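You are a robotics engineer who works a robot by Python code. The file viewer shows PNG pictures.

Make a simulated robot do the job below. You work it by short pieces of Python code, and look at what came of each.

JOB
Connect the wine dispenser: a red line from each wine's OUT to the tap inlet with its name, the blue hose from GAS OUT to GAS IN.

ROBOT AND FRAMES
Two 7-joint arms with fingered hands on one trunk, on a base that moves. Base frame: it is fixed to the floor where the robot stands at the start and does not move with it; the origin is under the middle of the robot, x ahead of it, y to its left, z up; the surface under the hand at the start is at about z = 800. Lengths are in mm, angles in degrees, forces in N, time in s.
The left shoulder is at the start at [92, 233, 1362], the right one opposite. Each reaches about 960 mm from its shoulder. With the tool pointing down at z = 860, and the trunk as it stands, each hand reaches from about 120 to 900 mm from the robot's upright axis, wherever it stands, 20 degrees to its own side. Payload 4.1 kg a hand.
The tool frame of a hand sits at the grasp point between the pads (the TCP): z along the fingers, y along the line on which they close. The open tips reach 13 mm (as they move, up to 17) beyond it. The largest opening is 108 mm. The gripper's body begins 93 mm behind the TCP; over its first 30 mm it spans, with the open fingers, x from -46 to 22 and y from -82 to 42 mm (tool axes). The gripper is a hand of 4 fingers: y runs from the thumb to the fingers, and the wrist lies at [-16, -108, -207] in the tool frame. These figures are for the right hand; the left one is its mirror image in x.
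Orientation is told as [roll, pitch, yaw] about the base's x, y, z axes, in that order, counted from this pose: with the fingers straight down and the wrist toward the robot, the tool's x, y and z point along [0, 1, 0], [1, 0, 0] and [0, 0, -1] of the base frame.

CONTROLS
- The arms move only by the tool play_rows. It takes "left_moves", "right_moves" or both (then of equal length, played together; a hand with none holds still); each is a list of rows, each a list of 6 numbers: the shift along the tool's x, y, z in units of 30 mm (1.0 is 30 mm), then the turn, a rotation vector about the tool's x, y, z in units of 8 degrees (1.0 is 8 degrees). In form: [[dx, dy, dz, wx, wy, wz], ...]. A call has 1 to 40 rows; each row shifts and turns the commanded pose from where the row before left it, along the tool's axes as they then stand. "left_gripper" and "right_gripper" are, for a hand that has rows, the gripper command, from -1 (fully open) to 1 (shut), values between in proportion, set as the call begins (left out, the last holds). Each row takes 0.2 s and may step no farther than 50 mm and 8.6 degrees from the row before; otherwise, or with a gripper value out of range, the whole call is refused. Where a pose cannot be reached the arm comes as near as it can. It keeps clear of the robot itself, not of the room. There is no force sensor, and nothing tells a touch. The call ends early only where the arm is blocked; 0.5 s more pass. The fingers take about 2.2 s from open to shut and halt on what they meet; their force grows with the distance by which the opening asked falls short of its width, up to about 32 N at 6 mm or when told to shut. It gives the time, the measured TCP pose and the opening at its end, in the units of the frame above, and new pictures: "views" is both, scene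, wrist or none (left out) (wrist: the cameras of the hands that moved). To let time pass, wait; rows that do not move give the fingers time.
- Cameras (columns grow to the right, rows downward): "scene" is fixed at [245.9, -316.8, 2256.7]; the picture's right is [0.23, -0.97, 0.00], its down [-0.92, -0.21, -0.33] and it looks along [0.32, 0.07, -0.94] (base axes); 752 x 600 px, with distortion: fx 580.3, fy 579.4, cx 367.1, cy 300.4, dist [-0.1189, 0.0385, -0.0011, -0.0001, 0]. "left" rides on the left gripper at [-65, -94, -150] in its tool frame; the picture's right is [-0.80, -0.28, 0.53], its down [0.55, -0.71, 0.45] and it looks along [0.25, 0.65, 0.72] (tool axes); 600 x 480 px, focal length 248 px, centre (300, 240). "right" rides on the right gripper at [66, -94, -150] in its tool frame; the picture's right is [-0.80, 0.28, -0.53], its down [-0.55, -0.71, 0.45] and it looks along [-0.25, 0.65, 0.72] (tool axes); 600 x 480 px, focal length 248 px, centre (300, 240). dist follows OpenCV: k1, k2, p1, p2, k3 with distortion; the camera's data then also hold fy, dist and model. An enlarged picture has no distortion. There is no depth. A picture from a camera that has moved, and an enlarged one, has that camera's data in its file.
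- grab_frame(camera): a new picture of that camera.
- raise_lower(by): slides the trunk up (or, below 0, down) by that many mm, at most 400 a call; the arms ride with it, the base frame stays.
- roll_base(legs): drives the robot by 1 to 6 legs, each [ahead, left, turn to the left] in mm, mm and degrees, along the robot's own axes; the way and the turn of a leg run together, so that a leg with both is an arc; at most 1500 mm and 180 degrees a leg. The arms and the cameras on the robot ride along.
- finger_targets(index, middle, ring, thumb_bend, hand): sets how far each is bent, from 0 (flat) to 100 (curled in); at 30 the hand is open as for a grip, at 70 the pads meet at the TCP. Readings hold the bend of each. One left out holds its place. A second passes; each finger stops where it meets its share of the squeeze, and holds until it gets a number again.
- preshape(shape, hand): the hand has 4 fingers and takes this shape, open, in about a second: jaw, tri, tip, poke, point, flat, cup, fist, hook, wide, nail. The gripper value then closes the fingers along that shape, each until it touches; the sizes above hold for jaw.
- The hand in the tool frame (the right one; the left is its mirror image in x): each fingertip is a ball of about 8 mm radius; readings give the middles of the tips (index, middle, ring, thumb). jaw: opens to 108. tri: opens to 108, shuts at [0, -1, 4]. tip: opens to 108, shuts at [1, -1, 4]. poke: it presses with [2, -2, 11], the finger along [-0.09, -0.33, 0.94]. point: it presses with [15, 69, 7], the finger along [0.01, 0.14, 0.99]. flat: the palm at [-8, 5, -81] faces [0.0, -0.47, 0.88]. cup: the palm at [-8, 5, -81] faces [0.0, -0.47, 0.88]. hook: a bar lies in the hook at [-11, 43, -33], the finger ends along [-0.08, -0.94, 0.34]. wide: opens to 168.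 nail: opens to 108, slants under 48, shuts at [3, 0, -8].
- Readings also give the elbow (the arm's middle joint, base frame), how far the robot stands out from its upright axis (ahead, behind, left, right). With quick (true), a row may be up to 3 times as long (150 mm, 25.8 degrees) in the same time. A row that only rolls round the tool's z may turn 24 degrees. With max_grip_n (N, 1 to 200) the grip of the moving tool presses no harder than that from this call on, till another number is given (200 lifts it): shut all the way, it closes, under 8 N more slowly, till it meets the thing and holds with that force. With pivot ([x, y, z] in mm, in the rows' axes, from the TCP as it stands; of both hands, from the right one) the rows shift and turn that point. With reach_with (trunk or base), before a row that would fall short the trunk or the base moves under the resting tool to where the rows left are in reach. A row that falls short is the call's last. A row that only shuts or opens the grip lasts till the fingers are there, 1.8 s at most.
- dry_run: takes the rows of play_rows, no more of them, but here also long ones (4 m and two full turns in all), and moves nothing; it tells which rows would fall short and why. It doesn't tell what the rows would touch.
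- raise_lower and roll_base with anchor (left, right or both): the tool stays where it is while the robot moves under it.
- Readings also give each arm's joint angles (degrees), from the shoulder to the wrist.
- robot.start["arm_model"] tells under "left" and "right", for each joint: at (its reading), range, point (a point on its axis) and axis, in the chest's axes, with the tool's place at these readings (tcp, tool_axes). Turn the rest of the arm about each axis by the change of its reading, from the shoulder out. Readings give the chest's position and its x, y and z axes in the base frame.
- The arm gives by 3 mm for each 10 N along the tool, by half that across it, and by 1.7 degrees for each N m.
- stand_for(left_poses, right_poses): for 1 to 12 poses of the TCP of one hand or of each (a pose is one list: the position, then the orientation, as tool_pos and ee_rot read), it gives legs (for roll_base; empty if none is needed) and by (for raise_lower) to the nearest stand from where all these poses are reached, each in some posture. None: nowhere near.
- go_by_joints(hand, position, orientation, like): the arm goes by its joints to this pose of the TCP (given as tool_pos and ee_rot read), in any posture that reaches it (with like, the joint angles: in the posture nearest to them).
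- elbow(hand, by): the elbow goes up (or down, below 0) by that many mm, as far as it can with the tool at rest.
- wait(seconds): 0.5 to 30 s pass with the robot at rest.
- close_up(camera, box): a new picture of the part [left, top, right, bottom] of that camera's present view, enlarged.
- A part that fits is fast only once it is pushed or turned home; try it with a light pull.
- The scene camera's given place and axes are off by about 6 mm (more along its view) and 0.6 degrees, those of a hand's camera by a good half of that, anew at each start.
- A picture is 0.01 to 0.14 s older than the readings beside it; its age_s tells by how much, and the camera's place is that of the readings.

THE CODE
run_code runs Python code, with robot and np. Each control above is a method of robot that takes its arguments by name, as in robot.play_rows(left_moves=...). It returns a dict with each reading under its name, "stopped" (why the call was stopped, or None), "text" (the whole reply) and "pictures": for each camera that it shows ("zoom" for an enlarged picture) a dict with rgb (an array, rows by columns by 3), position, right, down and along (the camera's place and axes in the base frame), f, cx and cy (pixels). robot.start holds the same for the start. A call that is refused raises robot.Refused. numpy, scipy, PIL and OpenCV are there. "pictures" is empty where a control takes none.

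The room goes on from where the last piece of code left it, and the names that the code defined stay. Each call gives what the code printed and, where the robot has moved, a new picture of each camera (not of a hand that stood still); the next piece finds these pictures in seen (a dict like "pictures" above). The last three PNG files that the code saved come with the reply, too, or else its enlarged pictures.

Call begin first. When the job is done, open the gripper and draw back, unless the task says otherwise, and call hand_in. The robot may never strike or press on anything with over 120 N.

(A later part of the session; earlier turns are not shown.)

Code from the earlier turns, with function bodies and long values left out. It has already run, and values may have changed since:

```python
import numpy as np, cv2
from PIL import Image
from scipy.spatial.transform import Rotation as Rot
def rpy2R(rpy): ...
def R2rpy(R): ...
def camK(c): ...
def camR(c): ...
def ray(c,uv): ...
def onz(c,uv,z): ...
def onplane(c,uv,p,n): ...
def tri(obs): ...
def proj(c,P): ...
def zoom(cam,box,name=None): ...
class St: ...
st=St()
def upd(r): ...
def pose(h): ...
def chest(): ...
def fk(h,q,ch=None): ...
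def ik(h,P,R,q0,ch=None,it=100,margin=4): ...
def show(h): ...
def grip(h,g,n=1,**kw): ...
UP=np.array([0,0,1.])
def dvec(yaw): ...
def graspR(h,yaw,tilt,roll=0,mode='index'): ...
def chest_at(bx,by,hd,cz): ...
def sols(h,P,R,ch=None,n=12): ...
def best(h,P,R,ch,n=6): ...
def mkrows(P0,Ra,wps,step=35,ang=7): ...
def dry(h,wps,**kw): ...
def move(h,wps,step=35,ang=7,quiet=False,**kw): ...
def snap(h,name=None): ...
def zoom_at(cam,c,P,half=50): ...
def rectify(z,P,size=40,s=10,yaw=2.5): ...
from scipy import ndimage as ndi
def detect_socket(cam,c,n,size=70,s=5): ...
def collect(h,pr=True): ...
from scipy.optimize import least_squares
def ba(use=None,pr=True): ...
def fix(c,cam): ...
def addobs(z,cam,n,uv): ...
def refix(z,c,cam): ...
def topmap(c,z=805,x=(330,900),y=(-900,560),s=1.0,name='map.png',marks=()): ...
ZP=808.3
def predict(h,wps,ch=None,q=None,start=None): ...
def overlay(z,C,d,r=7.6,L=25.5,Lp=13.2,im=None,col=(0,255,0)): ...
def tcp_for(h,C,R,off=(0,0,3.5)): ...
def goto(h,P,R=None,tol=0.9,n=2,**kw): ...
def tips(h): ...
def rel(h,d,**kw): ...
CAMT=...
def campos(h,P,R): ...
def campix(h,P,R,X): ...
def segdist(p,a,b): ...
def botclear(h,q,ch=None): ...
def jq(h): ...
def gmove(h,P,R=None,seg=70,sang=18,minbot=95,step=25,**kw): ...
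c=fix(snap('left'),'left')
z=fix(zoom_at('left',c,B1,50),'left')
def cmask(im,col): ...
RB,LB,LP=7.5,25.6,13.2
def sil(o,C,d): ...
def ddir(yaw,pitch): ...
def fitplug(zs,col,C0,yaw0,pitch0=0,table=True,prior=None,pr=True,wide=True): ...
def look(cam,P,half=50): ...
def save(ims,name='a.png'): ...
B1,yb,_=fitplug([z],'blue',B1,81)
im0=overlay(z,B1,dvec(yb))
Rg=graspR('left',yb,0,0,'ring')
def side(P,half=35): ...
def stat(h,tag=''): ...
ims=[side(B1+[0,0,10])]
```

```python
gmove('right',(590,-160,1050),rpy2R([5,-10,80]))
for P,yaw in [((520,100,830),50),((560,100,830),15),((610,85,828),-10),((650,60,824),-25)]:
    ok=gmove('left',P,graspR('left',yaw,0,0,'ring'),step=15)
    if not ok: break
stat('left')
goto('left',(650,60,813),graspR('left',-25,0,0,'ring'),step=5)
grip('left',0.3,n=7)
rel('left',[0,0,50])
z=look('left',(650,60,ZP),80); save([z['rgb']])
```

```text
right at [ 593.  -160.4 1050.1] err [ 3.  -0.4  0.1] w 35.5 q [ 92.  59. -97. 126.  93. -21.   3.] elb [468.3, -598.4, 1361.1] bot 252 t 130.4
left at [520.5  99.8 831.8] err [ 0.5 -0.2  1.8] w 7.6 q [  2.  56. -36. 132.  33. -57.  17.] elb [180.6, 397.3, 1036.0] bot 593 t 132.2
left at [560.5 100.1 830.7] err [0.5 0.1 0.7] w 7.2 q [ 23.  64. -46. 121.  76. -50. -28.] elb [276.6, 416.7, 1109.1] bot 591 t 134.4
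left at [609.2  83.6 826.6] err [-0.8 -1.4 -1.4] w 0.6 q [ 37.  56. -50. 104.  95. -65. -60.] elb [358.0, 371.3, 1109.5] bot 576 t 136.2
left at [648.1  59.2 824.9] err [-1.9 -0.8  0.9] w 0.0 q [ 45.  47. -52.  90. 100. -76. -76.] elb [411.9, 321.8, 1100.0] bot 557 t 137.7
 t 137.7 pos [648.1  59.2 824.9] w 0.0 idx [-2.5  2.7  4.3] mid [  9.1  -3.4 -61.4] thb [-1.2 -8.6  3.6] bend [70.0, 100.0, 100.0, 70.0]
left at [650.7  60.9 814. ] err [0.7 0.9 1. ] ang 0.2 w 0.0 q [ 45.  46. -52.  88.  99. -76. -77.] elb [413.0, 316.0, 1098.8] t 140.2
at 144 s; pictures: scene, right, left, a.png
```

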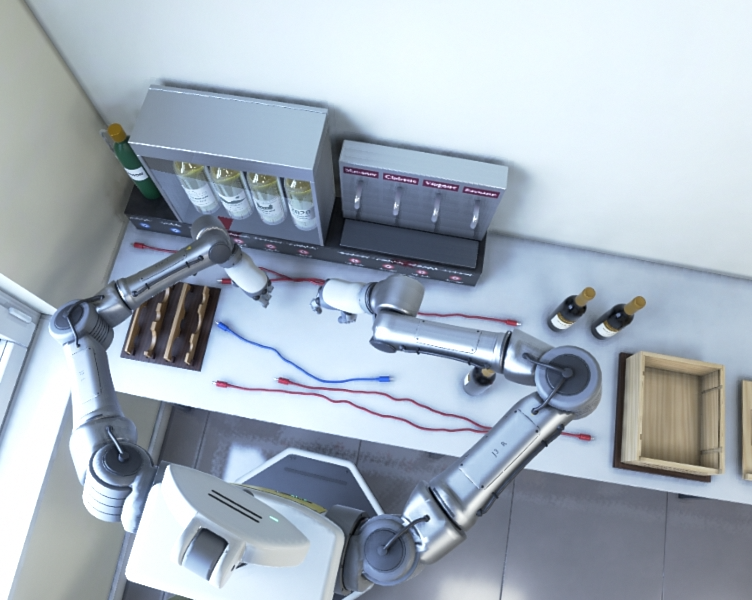

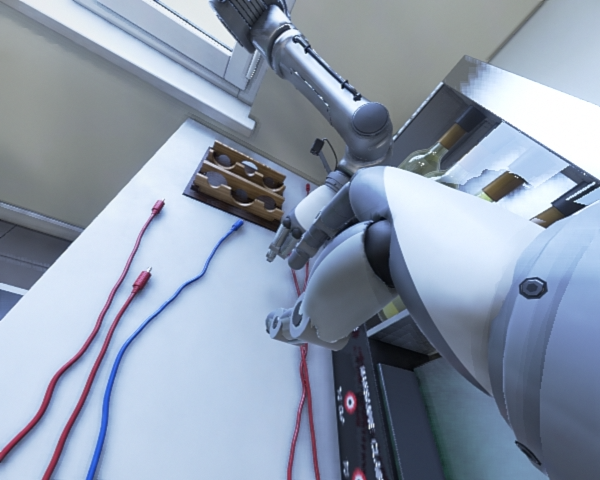

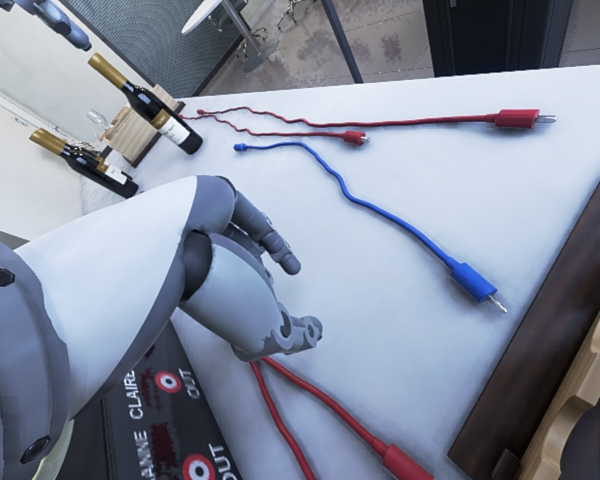

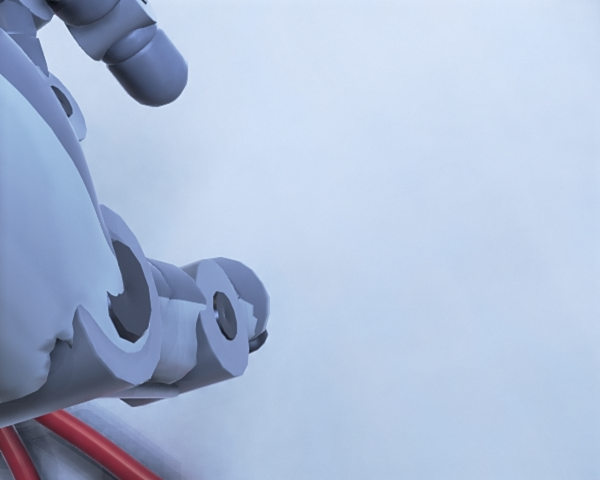

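```python
def findplug(cam,col,P,yaw,half=50):
    z=look(cam,P,half); C,y,_=fitplug([z],col,np.r_[P[:2],ZP],yaw); return C,y,overlay(z,C,dvec(y))
gmove('left',(610,90,880),graspR('left',55,0,0,'ring'))
cs=fix(snap('scene'),'scene'); print(onz(cs,(222,326),ZP))
B1,yb,im=findplug('left','blue',onz(cs,(222,326),ZP),55)
save([im])
```

```text
left at [610.   90.8 879. ] err [ 0.   0.8 -1. ] w 39.4 q [ 20.  58. -42. 126.  39. -59.  27.] elb [273.1, 396.8, 1070.7] bot 583 t 149.2
[569.7 139.4 808.3]
fit [568.1 135.8 808.3] yaw 70.9 pitch 0.0 inl 0.58
at 149 s; pictures: scene, left, a.png
```

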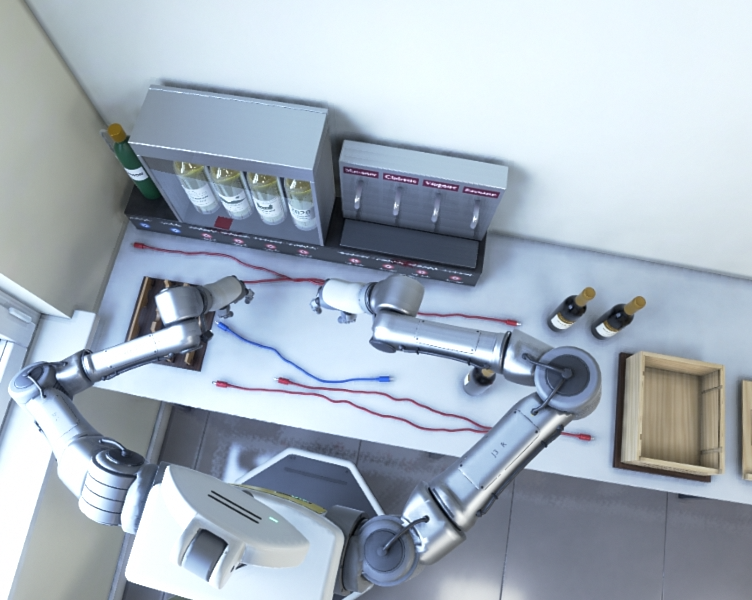

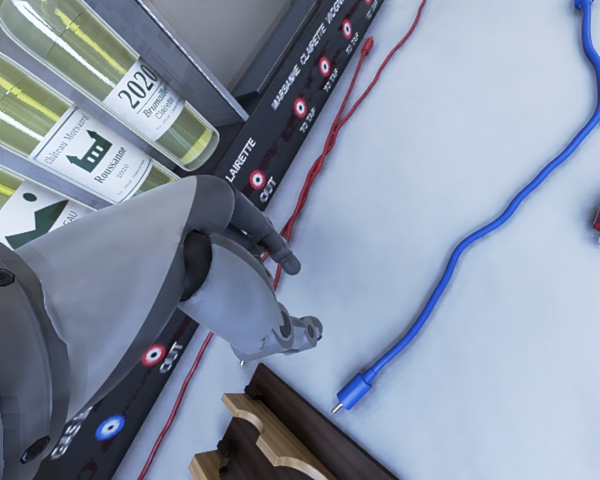

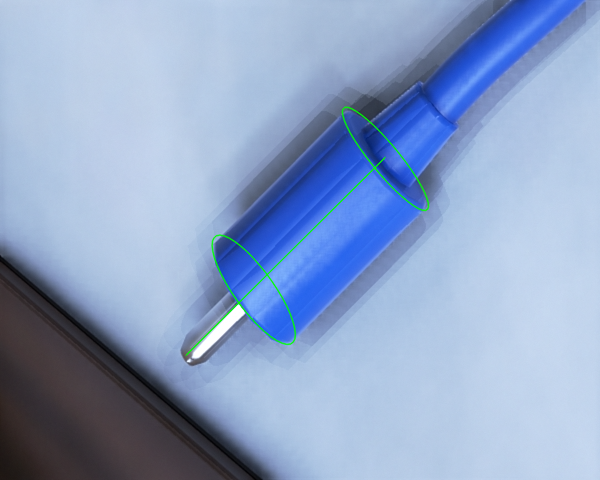

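```python
def pick(h,C,yaw,tilt,mode,F=12,press=1.0,roll=0,along=0,openv=0.3,lift=0,off=(0,0,4.0)):
    R=graspR(h,yaw,tilt,roll,mode); C=np.r_[C[:2],809.0]+dvec(yaw)*along
    P=tcp_for(h,C,R,off)
    if not gmove(h,P+[0,0,35],R): return False
    goto(h,P+[0,0,6],R,step=12); rel(h,[0,0,-(pose(h)[0][2]-P[2]+press)],n=2)
    grip(h,1.0,n=10,max_grip_n=F); stat(h,'closed')
    if lift: rel(h,[0,0,lift],n=3); stat(h,'lifted')
    return True
pick('left',B1,yb,20,'ring',lift=10)
gmove('left',(570,70,822),graspR('left',70,20,0,'ring'),step=15)
gmove('right',(620,-110,990),rpy2R([0,-15,75]))
A=[];Bv=[]
def both(half=45):
    P=pose('left')[0]; A.append(look('left',P,half+15)['rgb'][::2,::2]); Bv.append(look('right',P,half)['rgb'][::2,::2]); stat('left')
both()
for P,yaw in [((575,70,822),50),((582,70,822),30),((592,70,822),15),((602,70,822),0)]:
    gmove('left',P,graspR('left',yaw,20,0,'ring'),step=10); both()
    if st.r['left_grip_width']<5: break
Image.fromarray(np.vstack([np.hstack(A),np.hstack(Bv)])).save('a.png')
```

```text
left at [568.3 133.  848.1] err [ 0.7 -1.5  0.3] w 39.4 q [ 10.  52. -47. 130.   2. -77.  40.] elb [225.2, 373.0, 1017.7] bot 564 t 151.0
left at [567.6 135.3 818.8] err [-0.   0.8  0. ] ang 0.1 w 39.4 q [  9.  50. -48. 126.  -1. -73.  40.] elb [217.7, 366.5, 1006.5] t 152.1
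closed t 155.3 pos [566.9 137.  813.2] w 8.4 idx [-0.9 12.8  5.3] mid [  8.8  -3.7 -58.8] thb [  0.3 -12.3   3.4] bend [65.0, 98.0, 100.0, 67.0]
lifted t 156.4 pos [567.  134.7 820.9] w 6.2 idx [-0.9 12.8  5.3] mid [  8.3  -3.6 -62.5] thb [ -0.1 -13.3   3.3] bend [64.0, 100.0, 100.0, 67.0]
left at [569.9  71.1 822.9] err [-0.1  1.1  0.9] w 6.2 q [ 13.  42. -53. 126.  -4. -81.  40.] elb [247.1, 325.1, 978.4] bot 504 t 157.9
right at [ 619.8 -109.   989.5] err [-0.2  1.  -0.5] w 35.5 q [ 73.  50. -88. 121.  50. -24.  30.] elb [489.2, -583.4, 1238.5] bot 170 t 159.7
 t 159.7 pos [570.1  71.6 822.9] w 7.1 idx [-0.9 12.8  5.3] mid [  8.3  -3.6 -62.5] thb [ -0.3 -12.3   3. ] bend [64.0, 100.0, 100.0, 67.0]
left at [572.1  68.7 822.7] err [-2.9 -1.3  0.7] w 8.1 q [ 15.  51. -55. 127.   5. -64.  28.] elb [249.6, 368.9, 1017.4] bot 551 t 161.6
 t 161.6 pos [572.1  68.7 822.7] w 8.1 idx [-1.2 12.8  4.7] mid [  9.   -2.1 -62.7] thb [ -0.3 -12.3   3. ] bend [64.0, 100.0, 100.0, 67.0]
left at [582.4  70.3 822.7] err [0.4 0.3 0.7] w 8.0 q [ 21.  60. -60. 126.  18. -46.  13.] elb [267.3, 401.3, 1070.5] bot 562 t 163.4
 t 163.4 pos [582.4  70.3 822.7] w 8.0 idx [-0.7 14.3  4.4] mid [  9.   -2.1 -62.7] thb [ -0.3 -12.3   3. ] bend [64.0, 100.0, 100.0, 67.0]
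left at [592.   68.6 822.9] err [ 0.  -1.4  0.9] w 6.2 q [ 30.  65. -68. 123.  33. -33.  -3.] elb [302.6, 411.9, 1120.4] bot 560 t 165.2
 t 165.2 pos [592.   68.6 822.9] w 6.2 idx [-1.3  8.6  4. ] mid [  8.4  -2.6 -61.6] thb [-1.4 -8.3  2.6] bend [70.0, 100.0, 100.0, 68.0]
left at [601.4  69.6 822.5] err [-0.6 -0.4  0.5] w 6.9 q [ 46.  69. -83. 120.  55. -22. -26.] elb [346.5, 411.6, 1181.7] bot 563 t 166.3
 t 166.3 pos [601.4  69.6 822.5] w 6.9 idx [-1.3  8.6  4. ] mid [  8.4  -3.4 -56.4] thb [-1.6 -6.9  1.9] bend [70.0, 97.0, 99.0, 68.0]
at 166 s; pictures: scene, right, left, a.png
```

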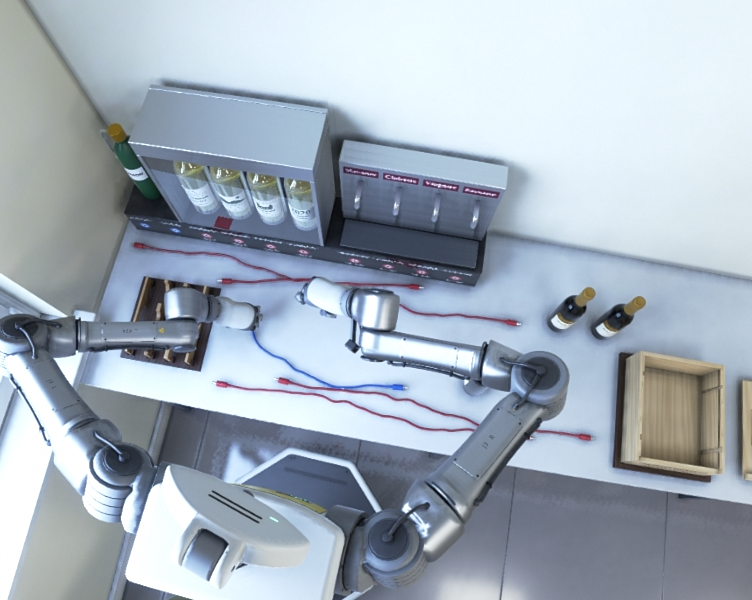

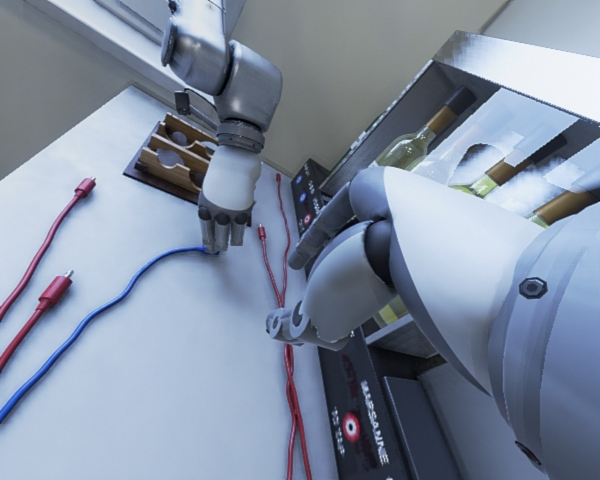

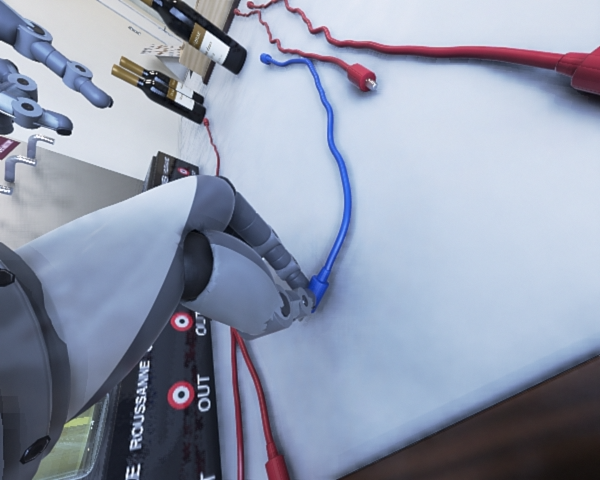

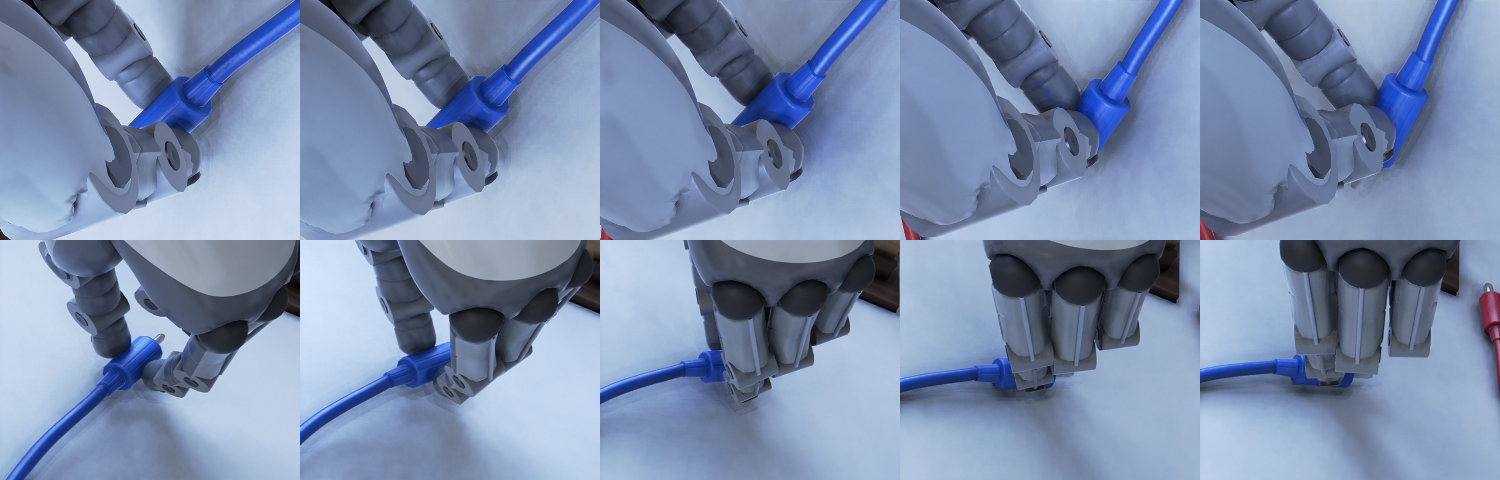

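```python
gmove('left',(585,70,822),graspR('left',35,20,0,'ring'),step=10)
grip('left',0.3,n=7); rel('left',[0,0,50])
upd(robot.preshape(shape='nail',hand='left')); grip('left',0.35,n=8); stat('left')
gmove('left',(590,50,875),graspR('left',55,0,0,'ring'))
z=look('left',(575,70,ZP),90); zr=look('right',pose('left')[0],45)
save([z['rgb'],zr['rgb']])
```

```text
left at [587.2  68.5 822. ] err [ 2.2 -1.5  0. ] w 7.0 q [ 20.  58. -58. 125.  15. -51.  17.] elb [269.8, 392.5, 1060.4] bot 560 t 168.5
 t 176.3 pos [584.8  70.7 869.8] w 35.4 idx [-1.7 25.2 -8.8] mid [ 10.2  -4.1 -51. ] thb [  1.4 -25.5  -9.5] bend [65.0, 93.0, 95.0, 30.0]
left at [591.   49.9 876.9] err [ 1.  -0.1  1.9] w 35.4 q [ 24.  57. -50. 130.  32. -61.  36.] elb [292.7, 390.8, 1072.0] bot 542 t 178.3
at 178 s; pictures: scene, left, a.png
```

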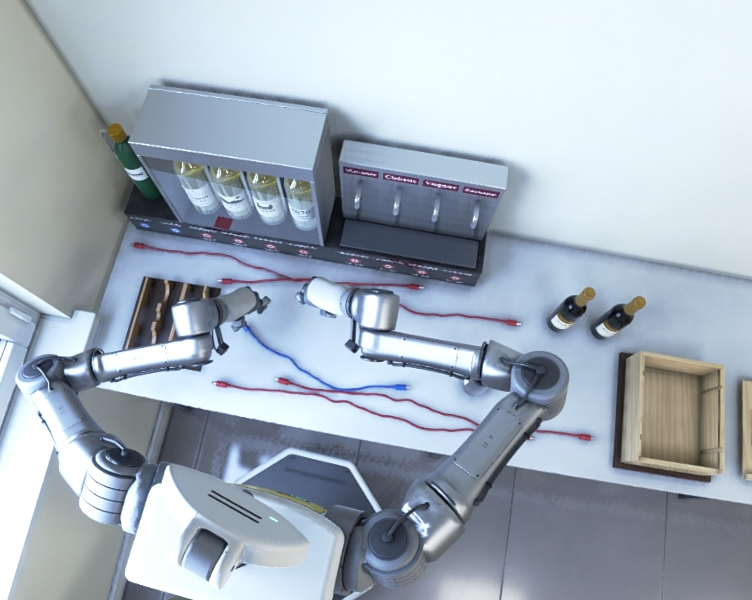

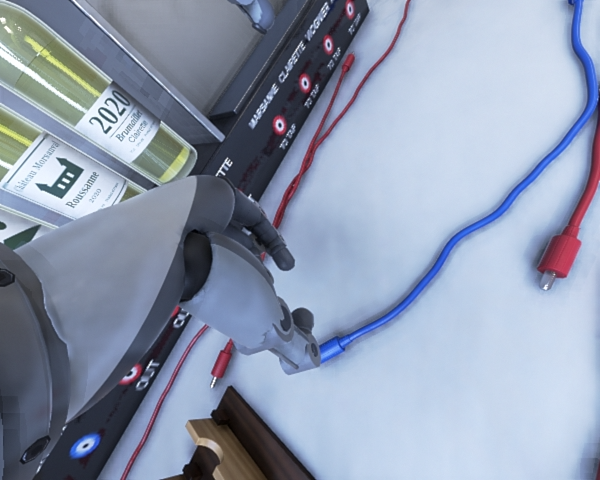

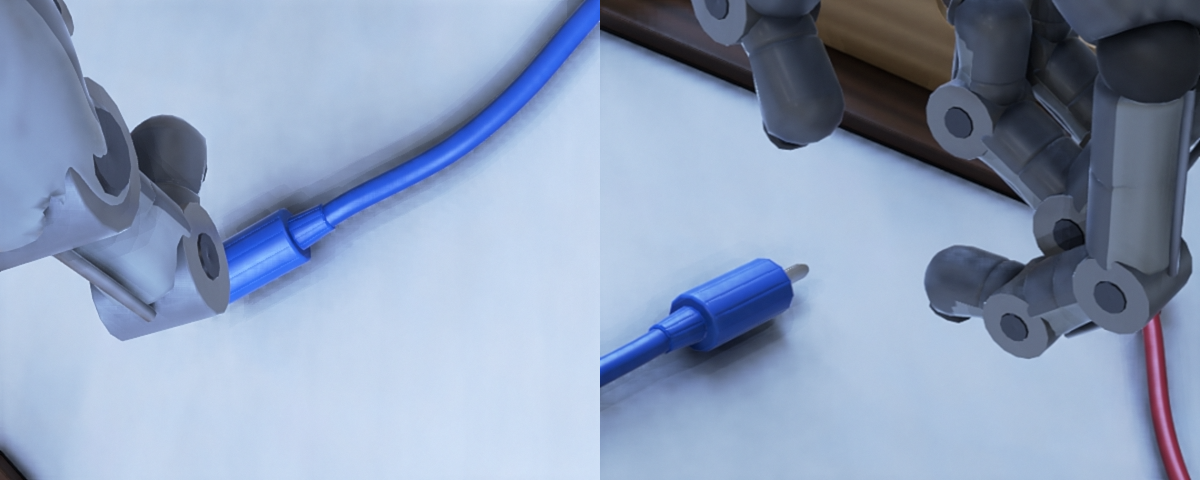

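```python
collect('right')
B1,yb,im=findplug('left','blue',(572,80,ZP),55)
pick('left',B1,yb,0,'ring',F=8,press=1.5,lift=10,off=(0,0,-8.5))
A=[];Bv=[]
both()
for P,yaw in [((575,70,812),35),((585,70,812),15),((600,70,812),0),((630,65,812),-20)]:
    gmove('left',P,graspR('left',yaw,0,0,'ring'),step=10); both()
    t=np.array(st.r['left_fingertips'])
    if t[0,1]-t[3,1]<20: break
Image.fromarray(np.vstack([np.hstack(A),np.hstack(Bv)])).save('a.png')
```

```text
right [('gasout', [-1.0, 22.6, -12.1], np.float64(28.2)), ('gasin', [-0.9, 20.3, -11.6], np.float64(29.0)), ('Vout', [-0.8, 17.2, -10.9], np.float64(28.1)), ('Mtap', [-0.3, 5.8, -8.4], np.float64(28.2))]
fit [487.1 -16.9 808.3] yaw 627.3 pitch 0.0 inl 0.13
left at [488.2 -16.4 837.1] err [1.1 0.5 1.6] w 35.4 q [  58.   43.  -76.  114.  102.  -89. -101.] elb [465.1, 274.3, 1138.0] bot 461 t 188.2
left at [486.7 -17.4 806.9] err [-0.4 -0.5  0.4] ang 0.5 w 35.4 q [  76.   40. -103.  110.  111.  -68. -109.] elb [514.4, 227.6, 1225.1] t 190.3
closed t 195.1 pos [486.4 -15.9 800.6] w 0.0 idx [-2.7  7.2 -9. ] mid [  9.6  -2.9 -63.2] thb [-3.5 -3.9 -8.4] bend [74.0, 100.0, 100.0, 77.0]
lifted t 196.2 pos [486.9 -17.6 809. ] w 0.0 idx [-2.7  7.2 -9. ] mid [  9.6  -2.9 -63.2] thb [-2.8 -3.7 -9.1] bend [74.0, 100.0, 100.0, 77.0]
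 t 196.2 pos [486.9 -17.6 809. ] w 0.0 idx [-2.7  7.2 -9. ] mid [  9.6  -2.9 -63.2] thb [-2.8 -3.7 -9.1] bend [74.0, 100.0, 100.0, 77.0]
left at [573.2  70.4 813.1] err [-1.8  0.4  1.1] w 0.0 q [  97.   46. -146.  119.  146.   28.  -45.] elb [507.7, 239.2, 1355.1] bot 562 t 206.7
 t 206.7 pos [573.2  70.4 813.1] w 0.0 idx [-2.7  7.2 -9. ] mid [  9.6  -2.9 -63.2] thb [-3.4 -4.8 -9.5] bend [74.0, 100.0, 100.0, 77.0]
at 207 s; pictures: scene, left, a.png
```

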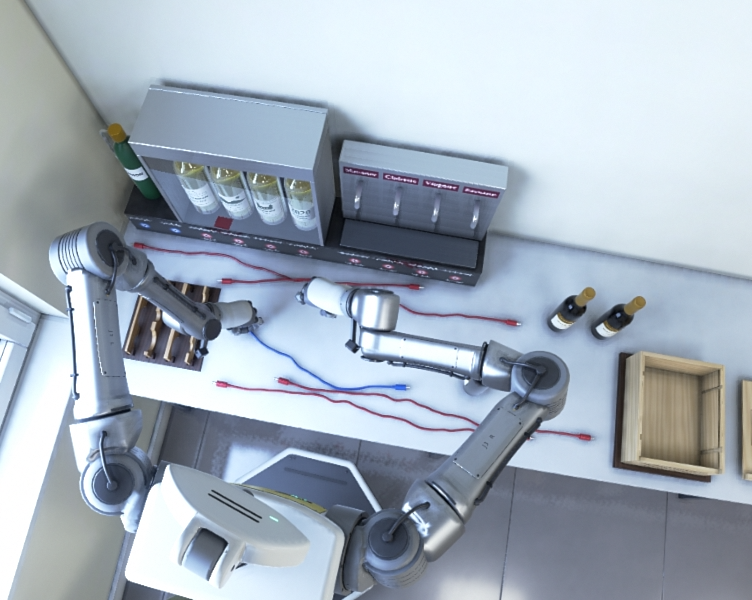

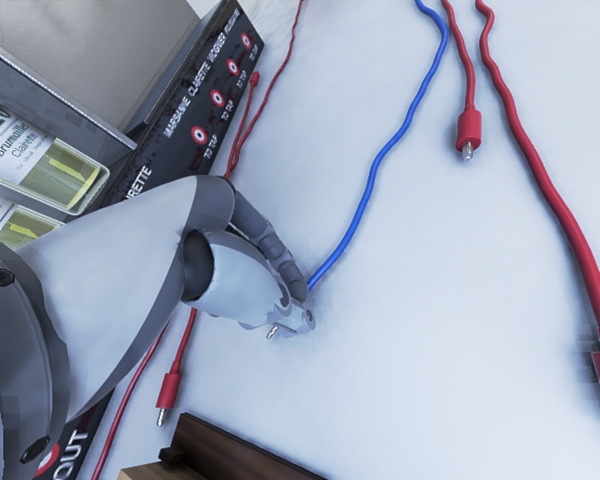

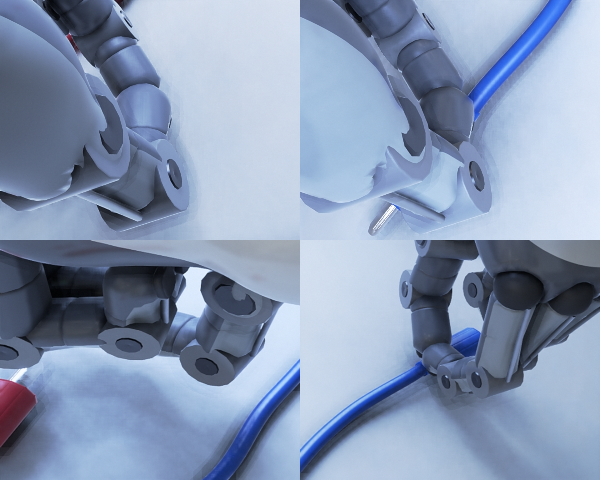

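```python
rel('left',[0,0,70]); grip('left',0.35,n=8)
def findplug(cam,col,P,yaw,half=50,maxd=15,maxa=25):
    z=look(cam,P,half); C,y,_=fitplug([z],col,np.r_[P[:2],ZP],yaw); im=overlay(z,C,dvec(y))
    if np.linalg.norm(C[:2]-np.array(P[:2]))>maxd or abs(y-yaw)>maxa or fitplug.inl<0.4:
        save([im]); raise RuntimeError('bad fit')
    return C,y,im
_fp=fitplug
def fitplug(zs,col,C0,yaw0,pitch0=0,table=True,prior=None,pr=True,wide=True):
    sd=[]
    for z in zs:
        m=cmask(z['rgb'],col); sd.append(ndi.distance_transform_edt(~m)-ndi.distance_transform_edt(m))
    C0=np.array(C0,float)
    def un(x): return (np.r_[x[0],x[1],C0[2]],x[2],0) if table else (x[:3],x[3],x[4])
    def res(x):
        C,y,p=un(x);d=ddir(y,p);r=[]
        for z,s in zip(zs,sd):
            uv=proj(z,sil(z['position'],C,d))-.5; sc=np.dot(C-z['position'],z['along'])/z['f']
            r+=list(ndi.map_coordinates(s,[uv[:,1],uv[:,0]],order=1,mode='nearest')*sc)
        r+=list((C-C0)/40)+[(y-yaw0)/60,(p-pitch0)/60]
        if prior is not None: r+=list(prior(C,d))
        return np.array(r)
    bestr=None; d0=dvec(yaw0); n0=np.cross(UP,d0)
    for a,b in ([(0,0),(4,0),(-4,0),(0,3),(0,-3),(8,0),(-8,0)] if wide else [(0,0),(1.5,0),(-1.5,0)]):
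        Ci=C0+a*d0+b*n0
        x=np.r_[Ci[:2],yaw0] if table else np.r_[Ci,yaw0,pitch0]
        for fs in((2,0.7,0.25) if wide else (0.7,0.25)):
            s=least_squares(lambda dx:res(x+dx),np.zeros(len(x)),loss='cauchy',f_scale=fs,jac='3-point',diff_step=None,max_nfev=25);x=x+s.x
        if bestr is None or s.cost<bestr[0].cost: bestr=(s,x)
    C,y,p=un(bestr[1]); fitplug.inl=np.mean(np.abs(bestr[0].fun[:52*len(zs)])<0.4)
    if pr: print('fit',C,'yaw %.1f pitch %.1f'%(y,p),'inl %.2f'%fitplug.inl)
    return C,y,p
gmove('left',(600,30,900),graspR('left',55,0,0,'ring'))
for i in range(3):
    upd(robot.elbow(hand='left',by=-110)); print(jq('left'),st.r['left_elbow'])
    if st.r['left_elbow'][2]<1130: break
B1,yb,im=findplug('left','blue',(572,80,ZP),55); save([im])
```

```text
left at [590.9  44.9 892.3] err [-9.1 14.9 -7.7] w 33.6 q [ 111.   44. -147.  125.  164.   29.  -42.] elb [497.1, 202.9, 1434.3] bot 535 t 212.5
[ 110.6   44.2 -146.8  125.3  163.8   29.4  -41.9] [495.4, 206.8, 1431.5]
[ 110.6   44.2 -146.8  125.3  163.8   29.4  -41.9] [495.4, 206.8, 1431.5]
[ 110.6   44.2 -146.8  125.3  163.8   29.4  -41.9] [495.4, 206.8, 1431.5]
fit [583.8  84.1 808.3] yaw 56.9 pitch 0.0 inl 0.65
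at 214 s; pictures: scene, left, a.png
```

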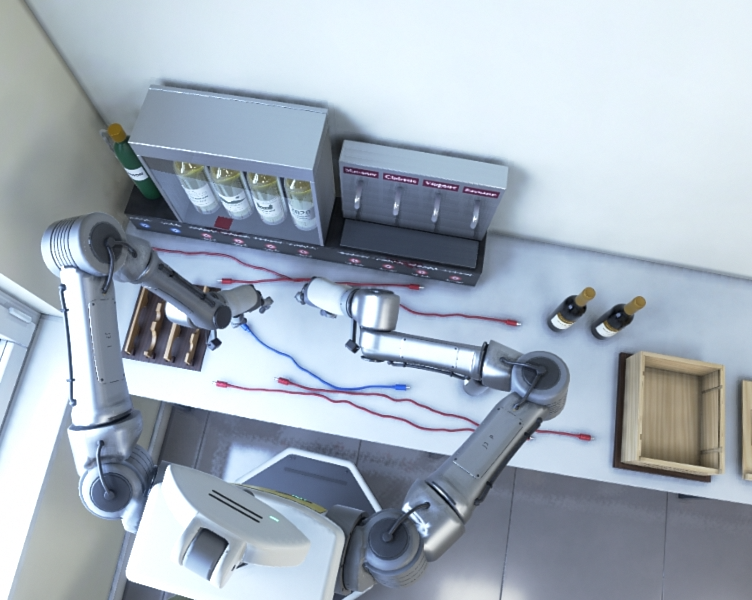

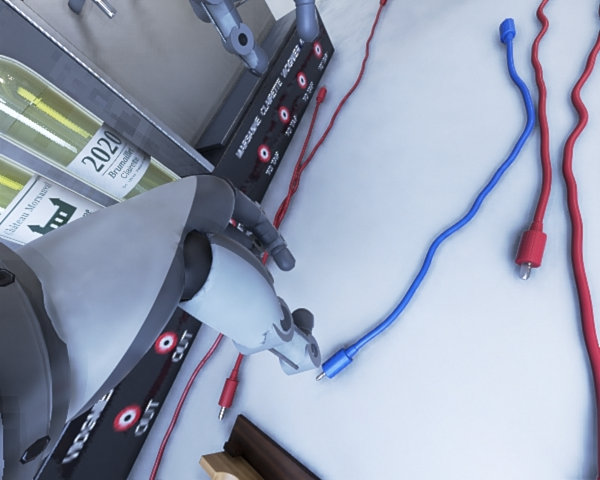

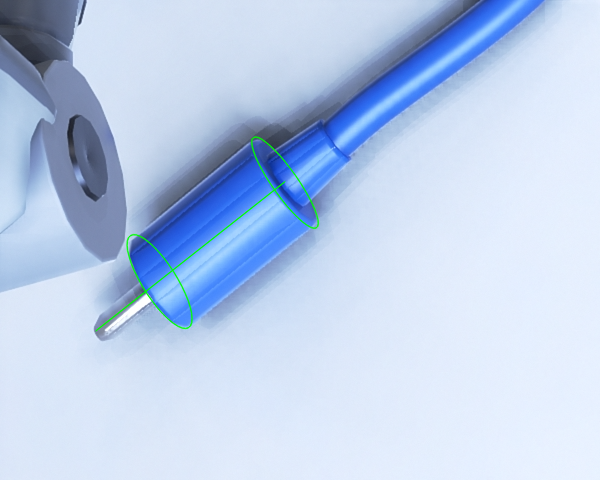

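```python
gmove('right',(580,-230,1130),rpy2R([5,-5,80]))
def jpath(h,q0,q1,n=8):
    for t in np.linspace(0,1,n):
        q=q0+(q1-q0)*t;p,r,pts,_=fk(h,q);print('  tcp',p.round(),'elb',pts[3].round(),'wr',pts[5].round(),'cam',(p+r@CAMT[h][0]).round(),round(botclear(h,q)))
Pl,Rl=np.array([620,0,1000.]),graspR('left',70,0,0,'ring')
q1,e=ik('left',Pl,Rl,[35,45,-55,125,30,-80,40]); print(q1,e); jpath('left',jq('left'),q1)
```

```text
right at [ 581.  -232.6 1132.1] err [ 1.  -2.6  2.1] w 35.5 q [ 99.  71. -88. 128. 116. -36. -11.] elb [412.0, -644.2, 1410.7] bot 285 t 217.6
[ 37.7  47.5 -43.9 134.8  35.8 -88.8  53.4] 0.0009340181575348188
  tcp [587.  45. 895.] elb [ 498.  206. 1431.] wr [ 519.  133. 1100.] cam [ 474.   63. 1044.] 535
  tcp [490. -72. 882.] elb [ 511.  221. 1373.] wr [ 517.   70. 1067.] cam [ 441.    8. 1046.] 424
  tcp [ 416. -133.  900.] elb [ 514.  238. 1314.] wr [ 513.   11. 1058.] cam [ 421.  -30. 1058.] 386
  tcp [ 386. -157.  918.] elb [ 506.  256. 1257.] wr [ 512.  -33. 1072.] cam [ 415.  -57. 1075.] 375
  tcp [ 406. -163.  929.] elb [ 489.  275. 1204.] wr [ 517.  -53. 1103.] cam [ 420.  -74. 1094.] 361
  tcp [ 468. -151.  942.] elb [ 461.  294. 1155.] wr [ 526.  -43. 1141.] cam [ 436.  -79. 1113.] 352
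  tcp [ 550. -102.  966.] elb [ 425.  314. 1111.] wr [ 530.   -6. 1178.] cam [ 467.  -68. 1131.] 389
  tcp [ 620.   -0. 1000.] elb [ 381.  333. 1075.] wr [ 524.   52. 1207.] cam [ 509.  -29. 1150.] 494
at 218 s; pictures: scene, right
```

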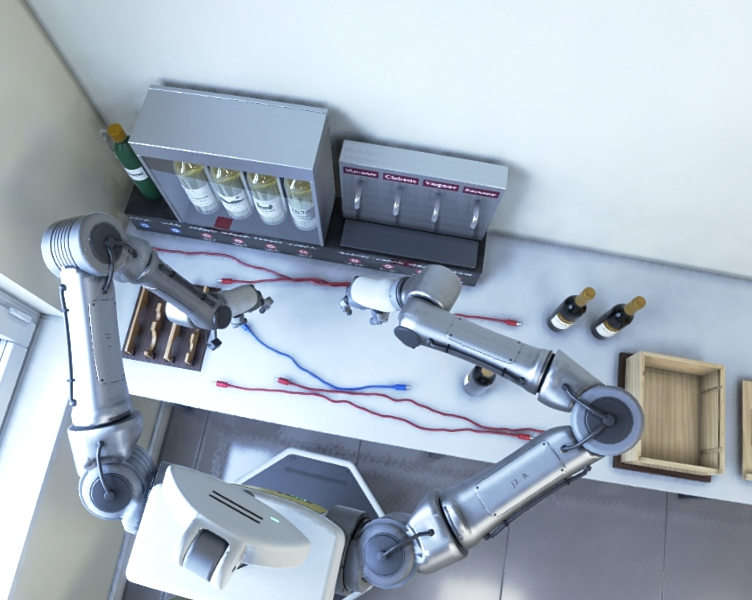

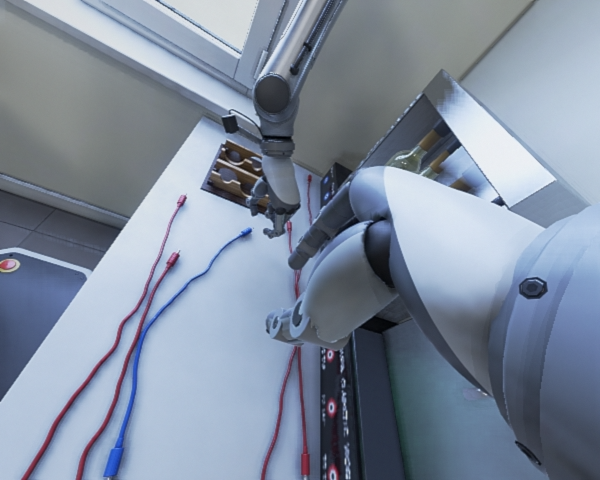

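```python
def gbj(h,P,R,like):
    r=upd(robot.go_by_joints(hand=h,position=[float(x) for x in P],orientation=[float(x) for x in R2rpy(R)],like=[float(x) for x in like])); show(h); print(st.r[h+'_elbow'])
gbj('left',Pl,Rl,q1)
assert abs(jq('left')-q1).max()<25
gmove('right',(620,-120,1000),rpy2R([0,-15,75]))
gmove('left',(600,30,890),graspR('left',57,0,0,'ring'))
B1,yb,im=findplug('left','blue',B1,57)
pick('left',B1,yb,0,'ring',F=8,press=1.5,lift=10,off=(0,0,-8.5))
A=[];Bv=[]
both()
for P,yaw in [((588,75,812),35),((596,70,812),15),((610,68,812),0),((635,60,812),-20)]:
    if not gmove('left',P,graspR('left',yaw,0,0,'ring'),step=10): break
    both()
    t=np.array(st.r['left_fingertips'])
    if t[0,1]-t[3,1]<20: break
Image.fromarray(np.vstack([np.hstack(A),np.hstack(Bv)])).save('a.png')
```

```text
left pos [620.4, -0.3, 1001.3] rot [0.0, 0.0, -19.7] w 33.9 q [37.6, 47.8, -43.9, 135.7, 35.5, -89.3, 54.1] stopped None
[381.2, 336.1, 1076.4]
right at [ 618.8 -119.1  998. ] err [-1.2  0.9 -2. ] w 35.5 q [ 76.  52. -90. 122.  50. -23.  32.] elb [485.7, -589.6, 1257.2] bot 183 t 224.9
left at [598.5  28.2 892. ] err [-1.5 -1.8  2. ] w 33.9 q [ 25.  52. -47. 130.  32. -67.  36.] elb [305.6, 367.1, 1051.6] bot 522 t 227.0
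fit [584.   82.  808.3] yaw 57.2 pitch 0.0 inl 0.69
left at [583.3  82.2 836.6] err [-0.7  0.2  1.1] w 33.9 q [ 16.  56. -46. 126.  30. -56.  32.] elb [252.0, 392.5, 1050.8] bot 573 t 228.7
left at [584.5  81.5 806.1] err [ 0.5 -0.5 -0.4] ang 0.4 w 33.9 q [ 15.  54. -47. 122.  27. -54.  31.] elb [251.2, 382.2, 1037.0] t 230.1
closed t 233.2 pos [586.6  82.  799.5] w 12.3 idx [-1.  14.  -8.4] mid [  8.9  -3.9 -62.4] thb [ -1.4 -11.1  -8.7] bend [72.0, 100.0, 100.0, 30.0]
lifted t 234.2 pos [584.3  82.  808.7] w 11.5 idx [-1.  14.  -8.4] mid [  9.1  -3.  -63.2] thb [ -1.4 -11.1  -8.7] bend [72.0, 100.0, 100.0, 29.0]
 t 234.2 pos [584.3  82.  808.7] w 11.5 idx [-1.  14.  -8.4] mid [  9.1  -3.  -63.2] thb [ -1.4 -11.1  -8.7] bend [72.0, 100.0, 100.0, 29.0]
left at [588.5  77.8 812.2] err [0.5 2.8 0.2] w 11.8 q [ 25.  61. -56. 120.  50. -43.   6.] elb [292.1, 401.4, 1092.8] bot 568 t 236.1
 t 236.1 pos [588.5  77.8 812.2] w 11.8 idx [-1.  14.  -8.4] mid [  9.1  -3.  -63.2] thb [ -1.4 -11.1  -8.7] bend [72.0, 100.0, 100.0, 29.0]
left at [596.9  70.9 810.8] err [ 0.9  0.9 -1.2] w 10.8 q [ 37.  62. -62. 114.  77. -42. -25.] elb [339.5, 395.7, 1129.6] bot 563 t 238.0
 t 238.0 pos [596.9  70.9 810.8] w 10.8 idx [-1.  14.  -8.4] mid [  9.1  -3.  -63.2] thb [ -1.4 -11.1  -8.7] bend [72.0, 100.0, 100.0, 29.0]
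left at [610.3  67.9 813.2] err [ 0.3 -0.1  1.2] w 12.0 q [ 42.  60. -63. 107.  93. -49. -48.] elb [370.0, 380.0, 1137.2] bot 559 t 239.2
 t 239.2 pos [610.3  67.9 813.2] w 12.0 idx [-1.  14.  -8.4] mid [  9.1  -3.  -63.2] thb [ -1.4 -11.1  -8.7] bend [72.0, 100.0, 100.0, 30.0]
left at [636.4  60.  811.7] err [ 1.4  0.  -0.3] w 8.4 q [ 48.  52. -62.  94. 104. -65. -73.] elb [408.9, 339.5, 1128.4] bot 553 t 241.8
 t 241.8 pos [636.4  60.  811.7] w 8.4 idx [-1.4 12.4 -8.3] mid [  9.1  -3.  -63.2] thb [ -2.7 -12.1  -9.2] bend [72.0, 100.0, 100.0, 29.0]
at 242 s; pictures: scene, right, left, a.png
```

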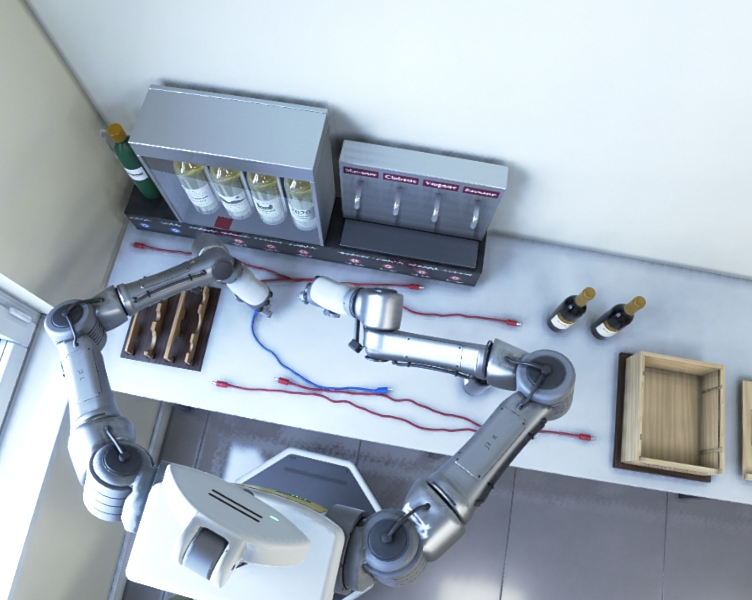

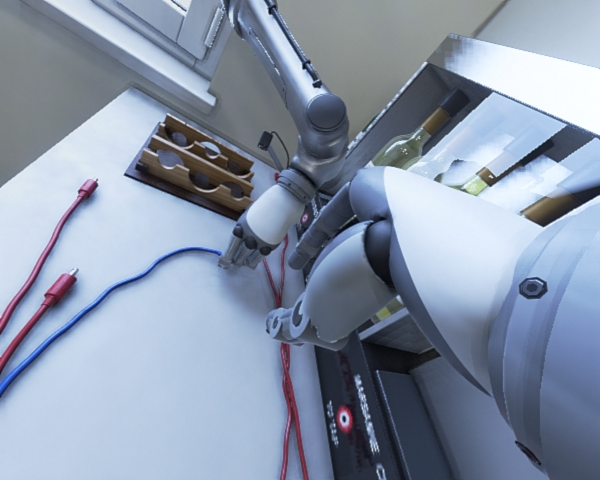

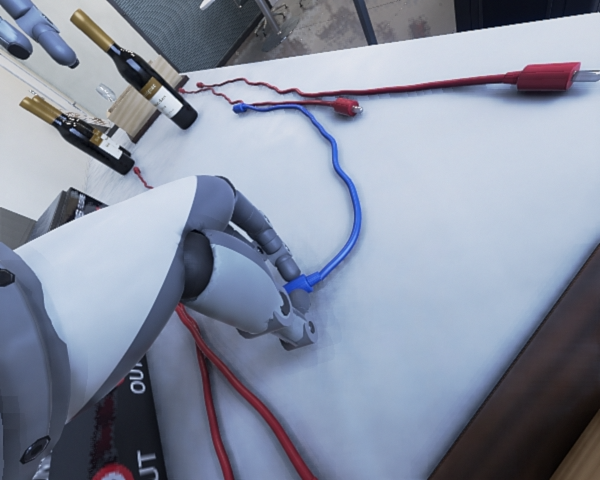

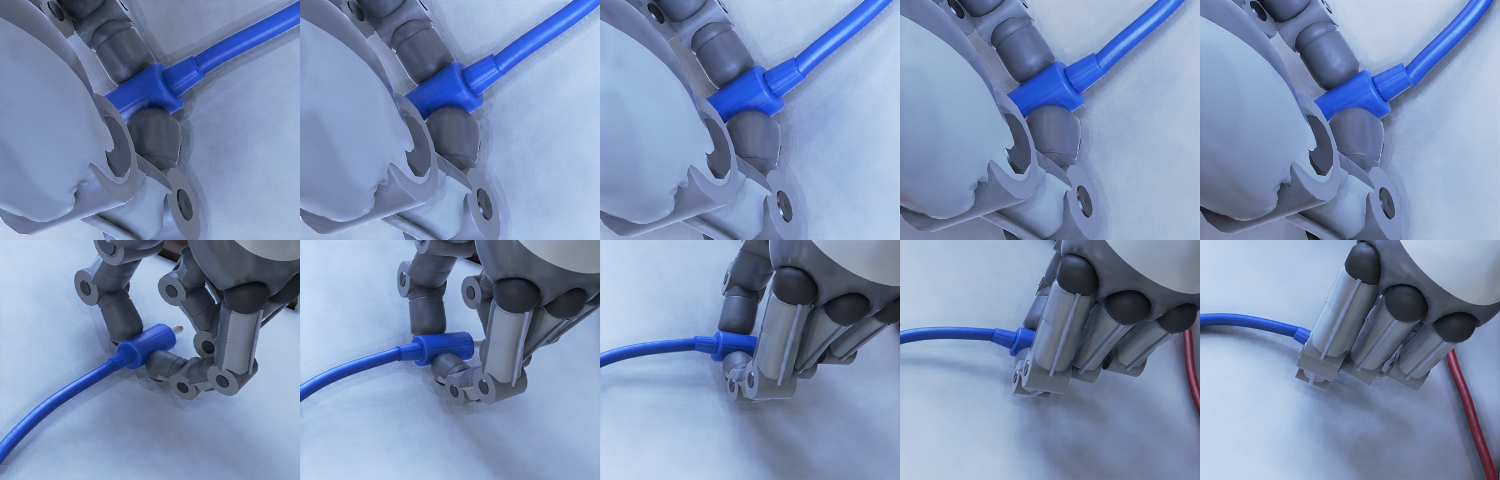

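```python
A=[];Bv=[]
both()
grip('left',1.0,n=5,max_grip_n=15); both()
gmove('left',(660,50,815),graspR('left',-20,0,0,'ring'),step=15); both()
gmove('left',(660,50,815),graspR('left',20,0,0,'ring'),step=15); both()
gmove('left',(670,30,812),graspR('left',-20,0,0,'ring'),step=15); both()
Image.fromarray(np.vstack([np.hstack(A),np.hstack(Bv)])).save('a.png')
```

```text
t 241.8 pos [636.4  60.  811.7] w 8.4 idx [-1.4 12.4 -8.3] mid [  9.1  -3.  -63.2] thb [ -2.7 -12.1  -9.2] bend [72.0, 100.0, 100.0, 29.0]
 t 244.4 pos [636.4  60.  811.8] w 7.3 idx [-4.4 12.6 -7.7] mid [  9.1  -3.  -63.2] thb [ -2.6 -10.3  -9.6] bend [72.0, 100.0, 100.0, 28.0]
left at [657.1  50.2 815.5] err [-2.9  0.2  0.5] w 7.7 q [ 50.  49. -61.  89. 104. -66. -74.] elb [425.8, 318.3, 1125.7] bot 546 t 245.5
 t 245.5 pos [657.1  50.2 815.5] w 7.7 idx [-4.4 12.6 -7.7] mid [  9.1  -3.  -63.2] thb [ -2.6 -10.3  -9.6] bend [72.0, 100.0, 100.0, 28.0]
left at [660.2  50.3 816.9] err [0.2 0.3 1.9] w 7.5 q [ 43.  57. -65. 105.  76. -42. -20.] elb [382.2, 366.7, 1126.0] bot 547 t 248.9
 t 248.9 pos [660.2  50.3 816.9] w 7.5 idx [-5.3 13.8 -7.4] mid [  9.1  -3.  -63.2] thb [ -2.6 -10.3  -9.6] bend [72.0, 100.0, 100.0, 28.0]
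left at [669.9  30.8 814.5] err [-0.1  0.8  2.5] w 6.8 q [ 52.  46. -63.  86. 104. -66. -73.] elb [440.0, 304.2, 1123.9] bot 529 t 251.7
 t 251.7 pos [669.9  30.8 814.5] w 6.8 idx [-2.4 13.5 -7. ] mid [  9.1  -3.  -63.2] thb [ -2.6 -10.3  -9.6] bend [72.0, 100.0, 100.0, 28.0]
at 252 s; pictures: scene, left, a.png
```

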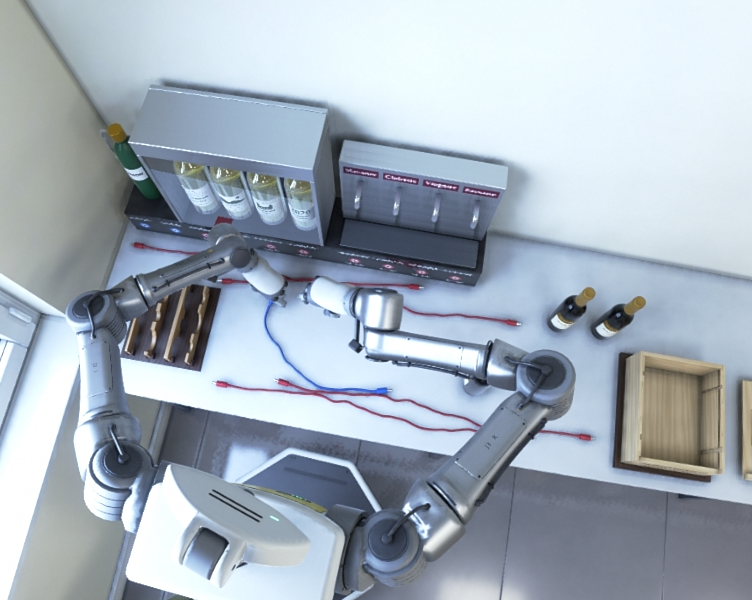

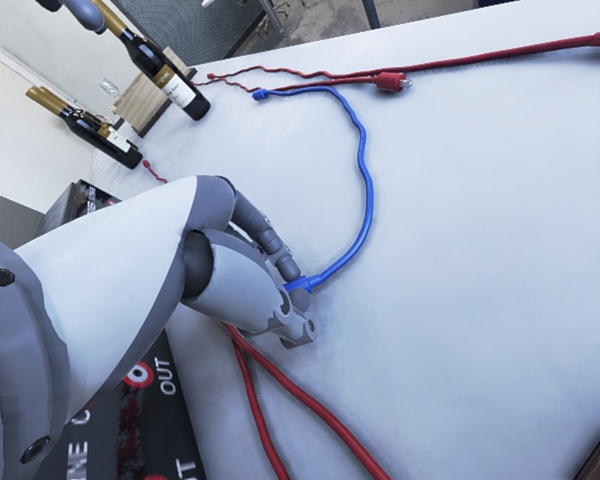

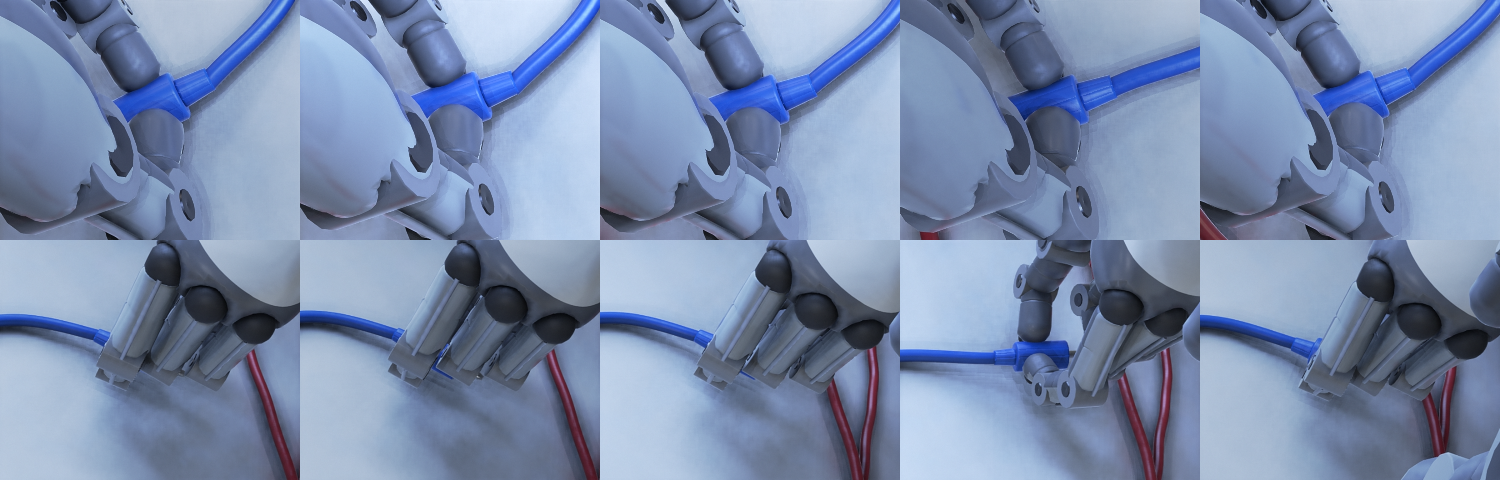

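```python
goto('left',(668,28,803),graspR('left',-20,0,0,'ring'),step=5)
grip('left',0.35,n=8)
rel('left',[0,0,60])
gmove('left',(630,30,890),graspR('left',20,0,0,'ring'))
zr=look('right',pose('left')[0]+[0,0,60],110)
cs=fix(snap('scene'),'scene'); z=fix(zoom_at('scene',cs,(600,0,808),90),'scene'); topmap(z,ZP,x=(400,800),y=(-300,200),s=2.5);
save([zr['rgb']])
```

```text
left at [668.2  27.7 803.8] err [ 0.2 -0.3  0.8] ang 0.5 w 10.4 q [ 52.  46. -63.  85. 104. -66. -74.] elb [443.9, 297.0, 1120.5] t 254.4
left at [629.6  30.6 891. ] err [-0.4  0.6  1. ] w 34.4 q [ 47.  63. -65. 118.  73. -44.  -8.] elb [377.7, 387.3, 1169.3] bot 525 t 261.9
at 262 s; pictures: scene, left, map.png, a.png
```

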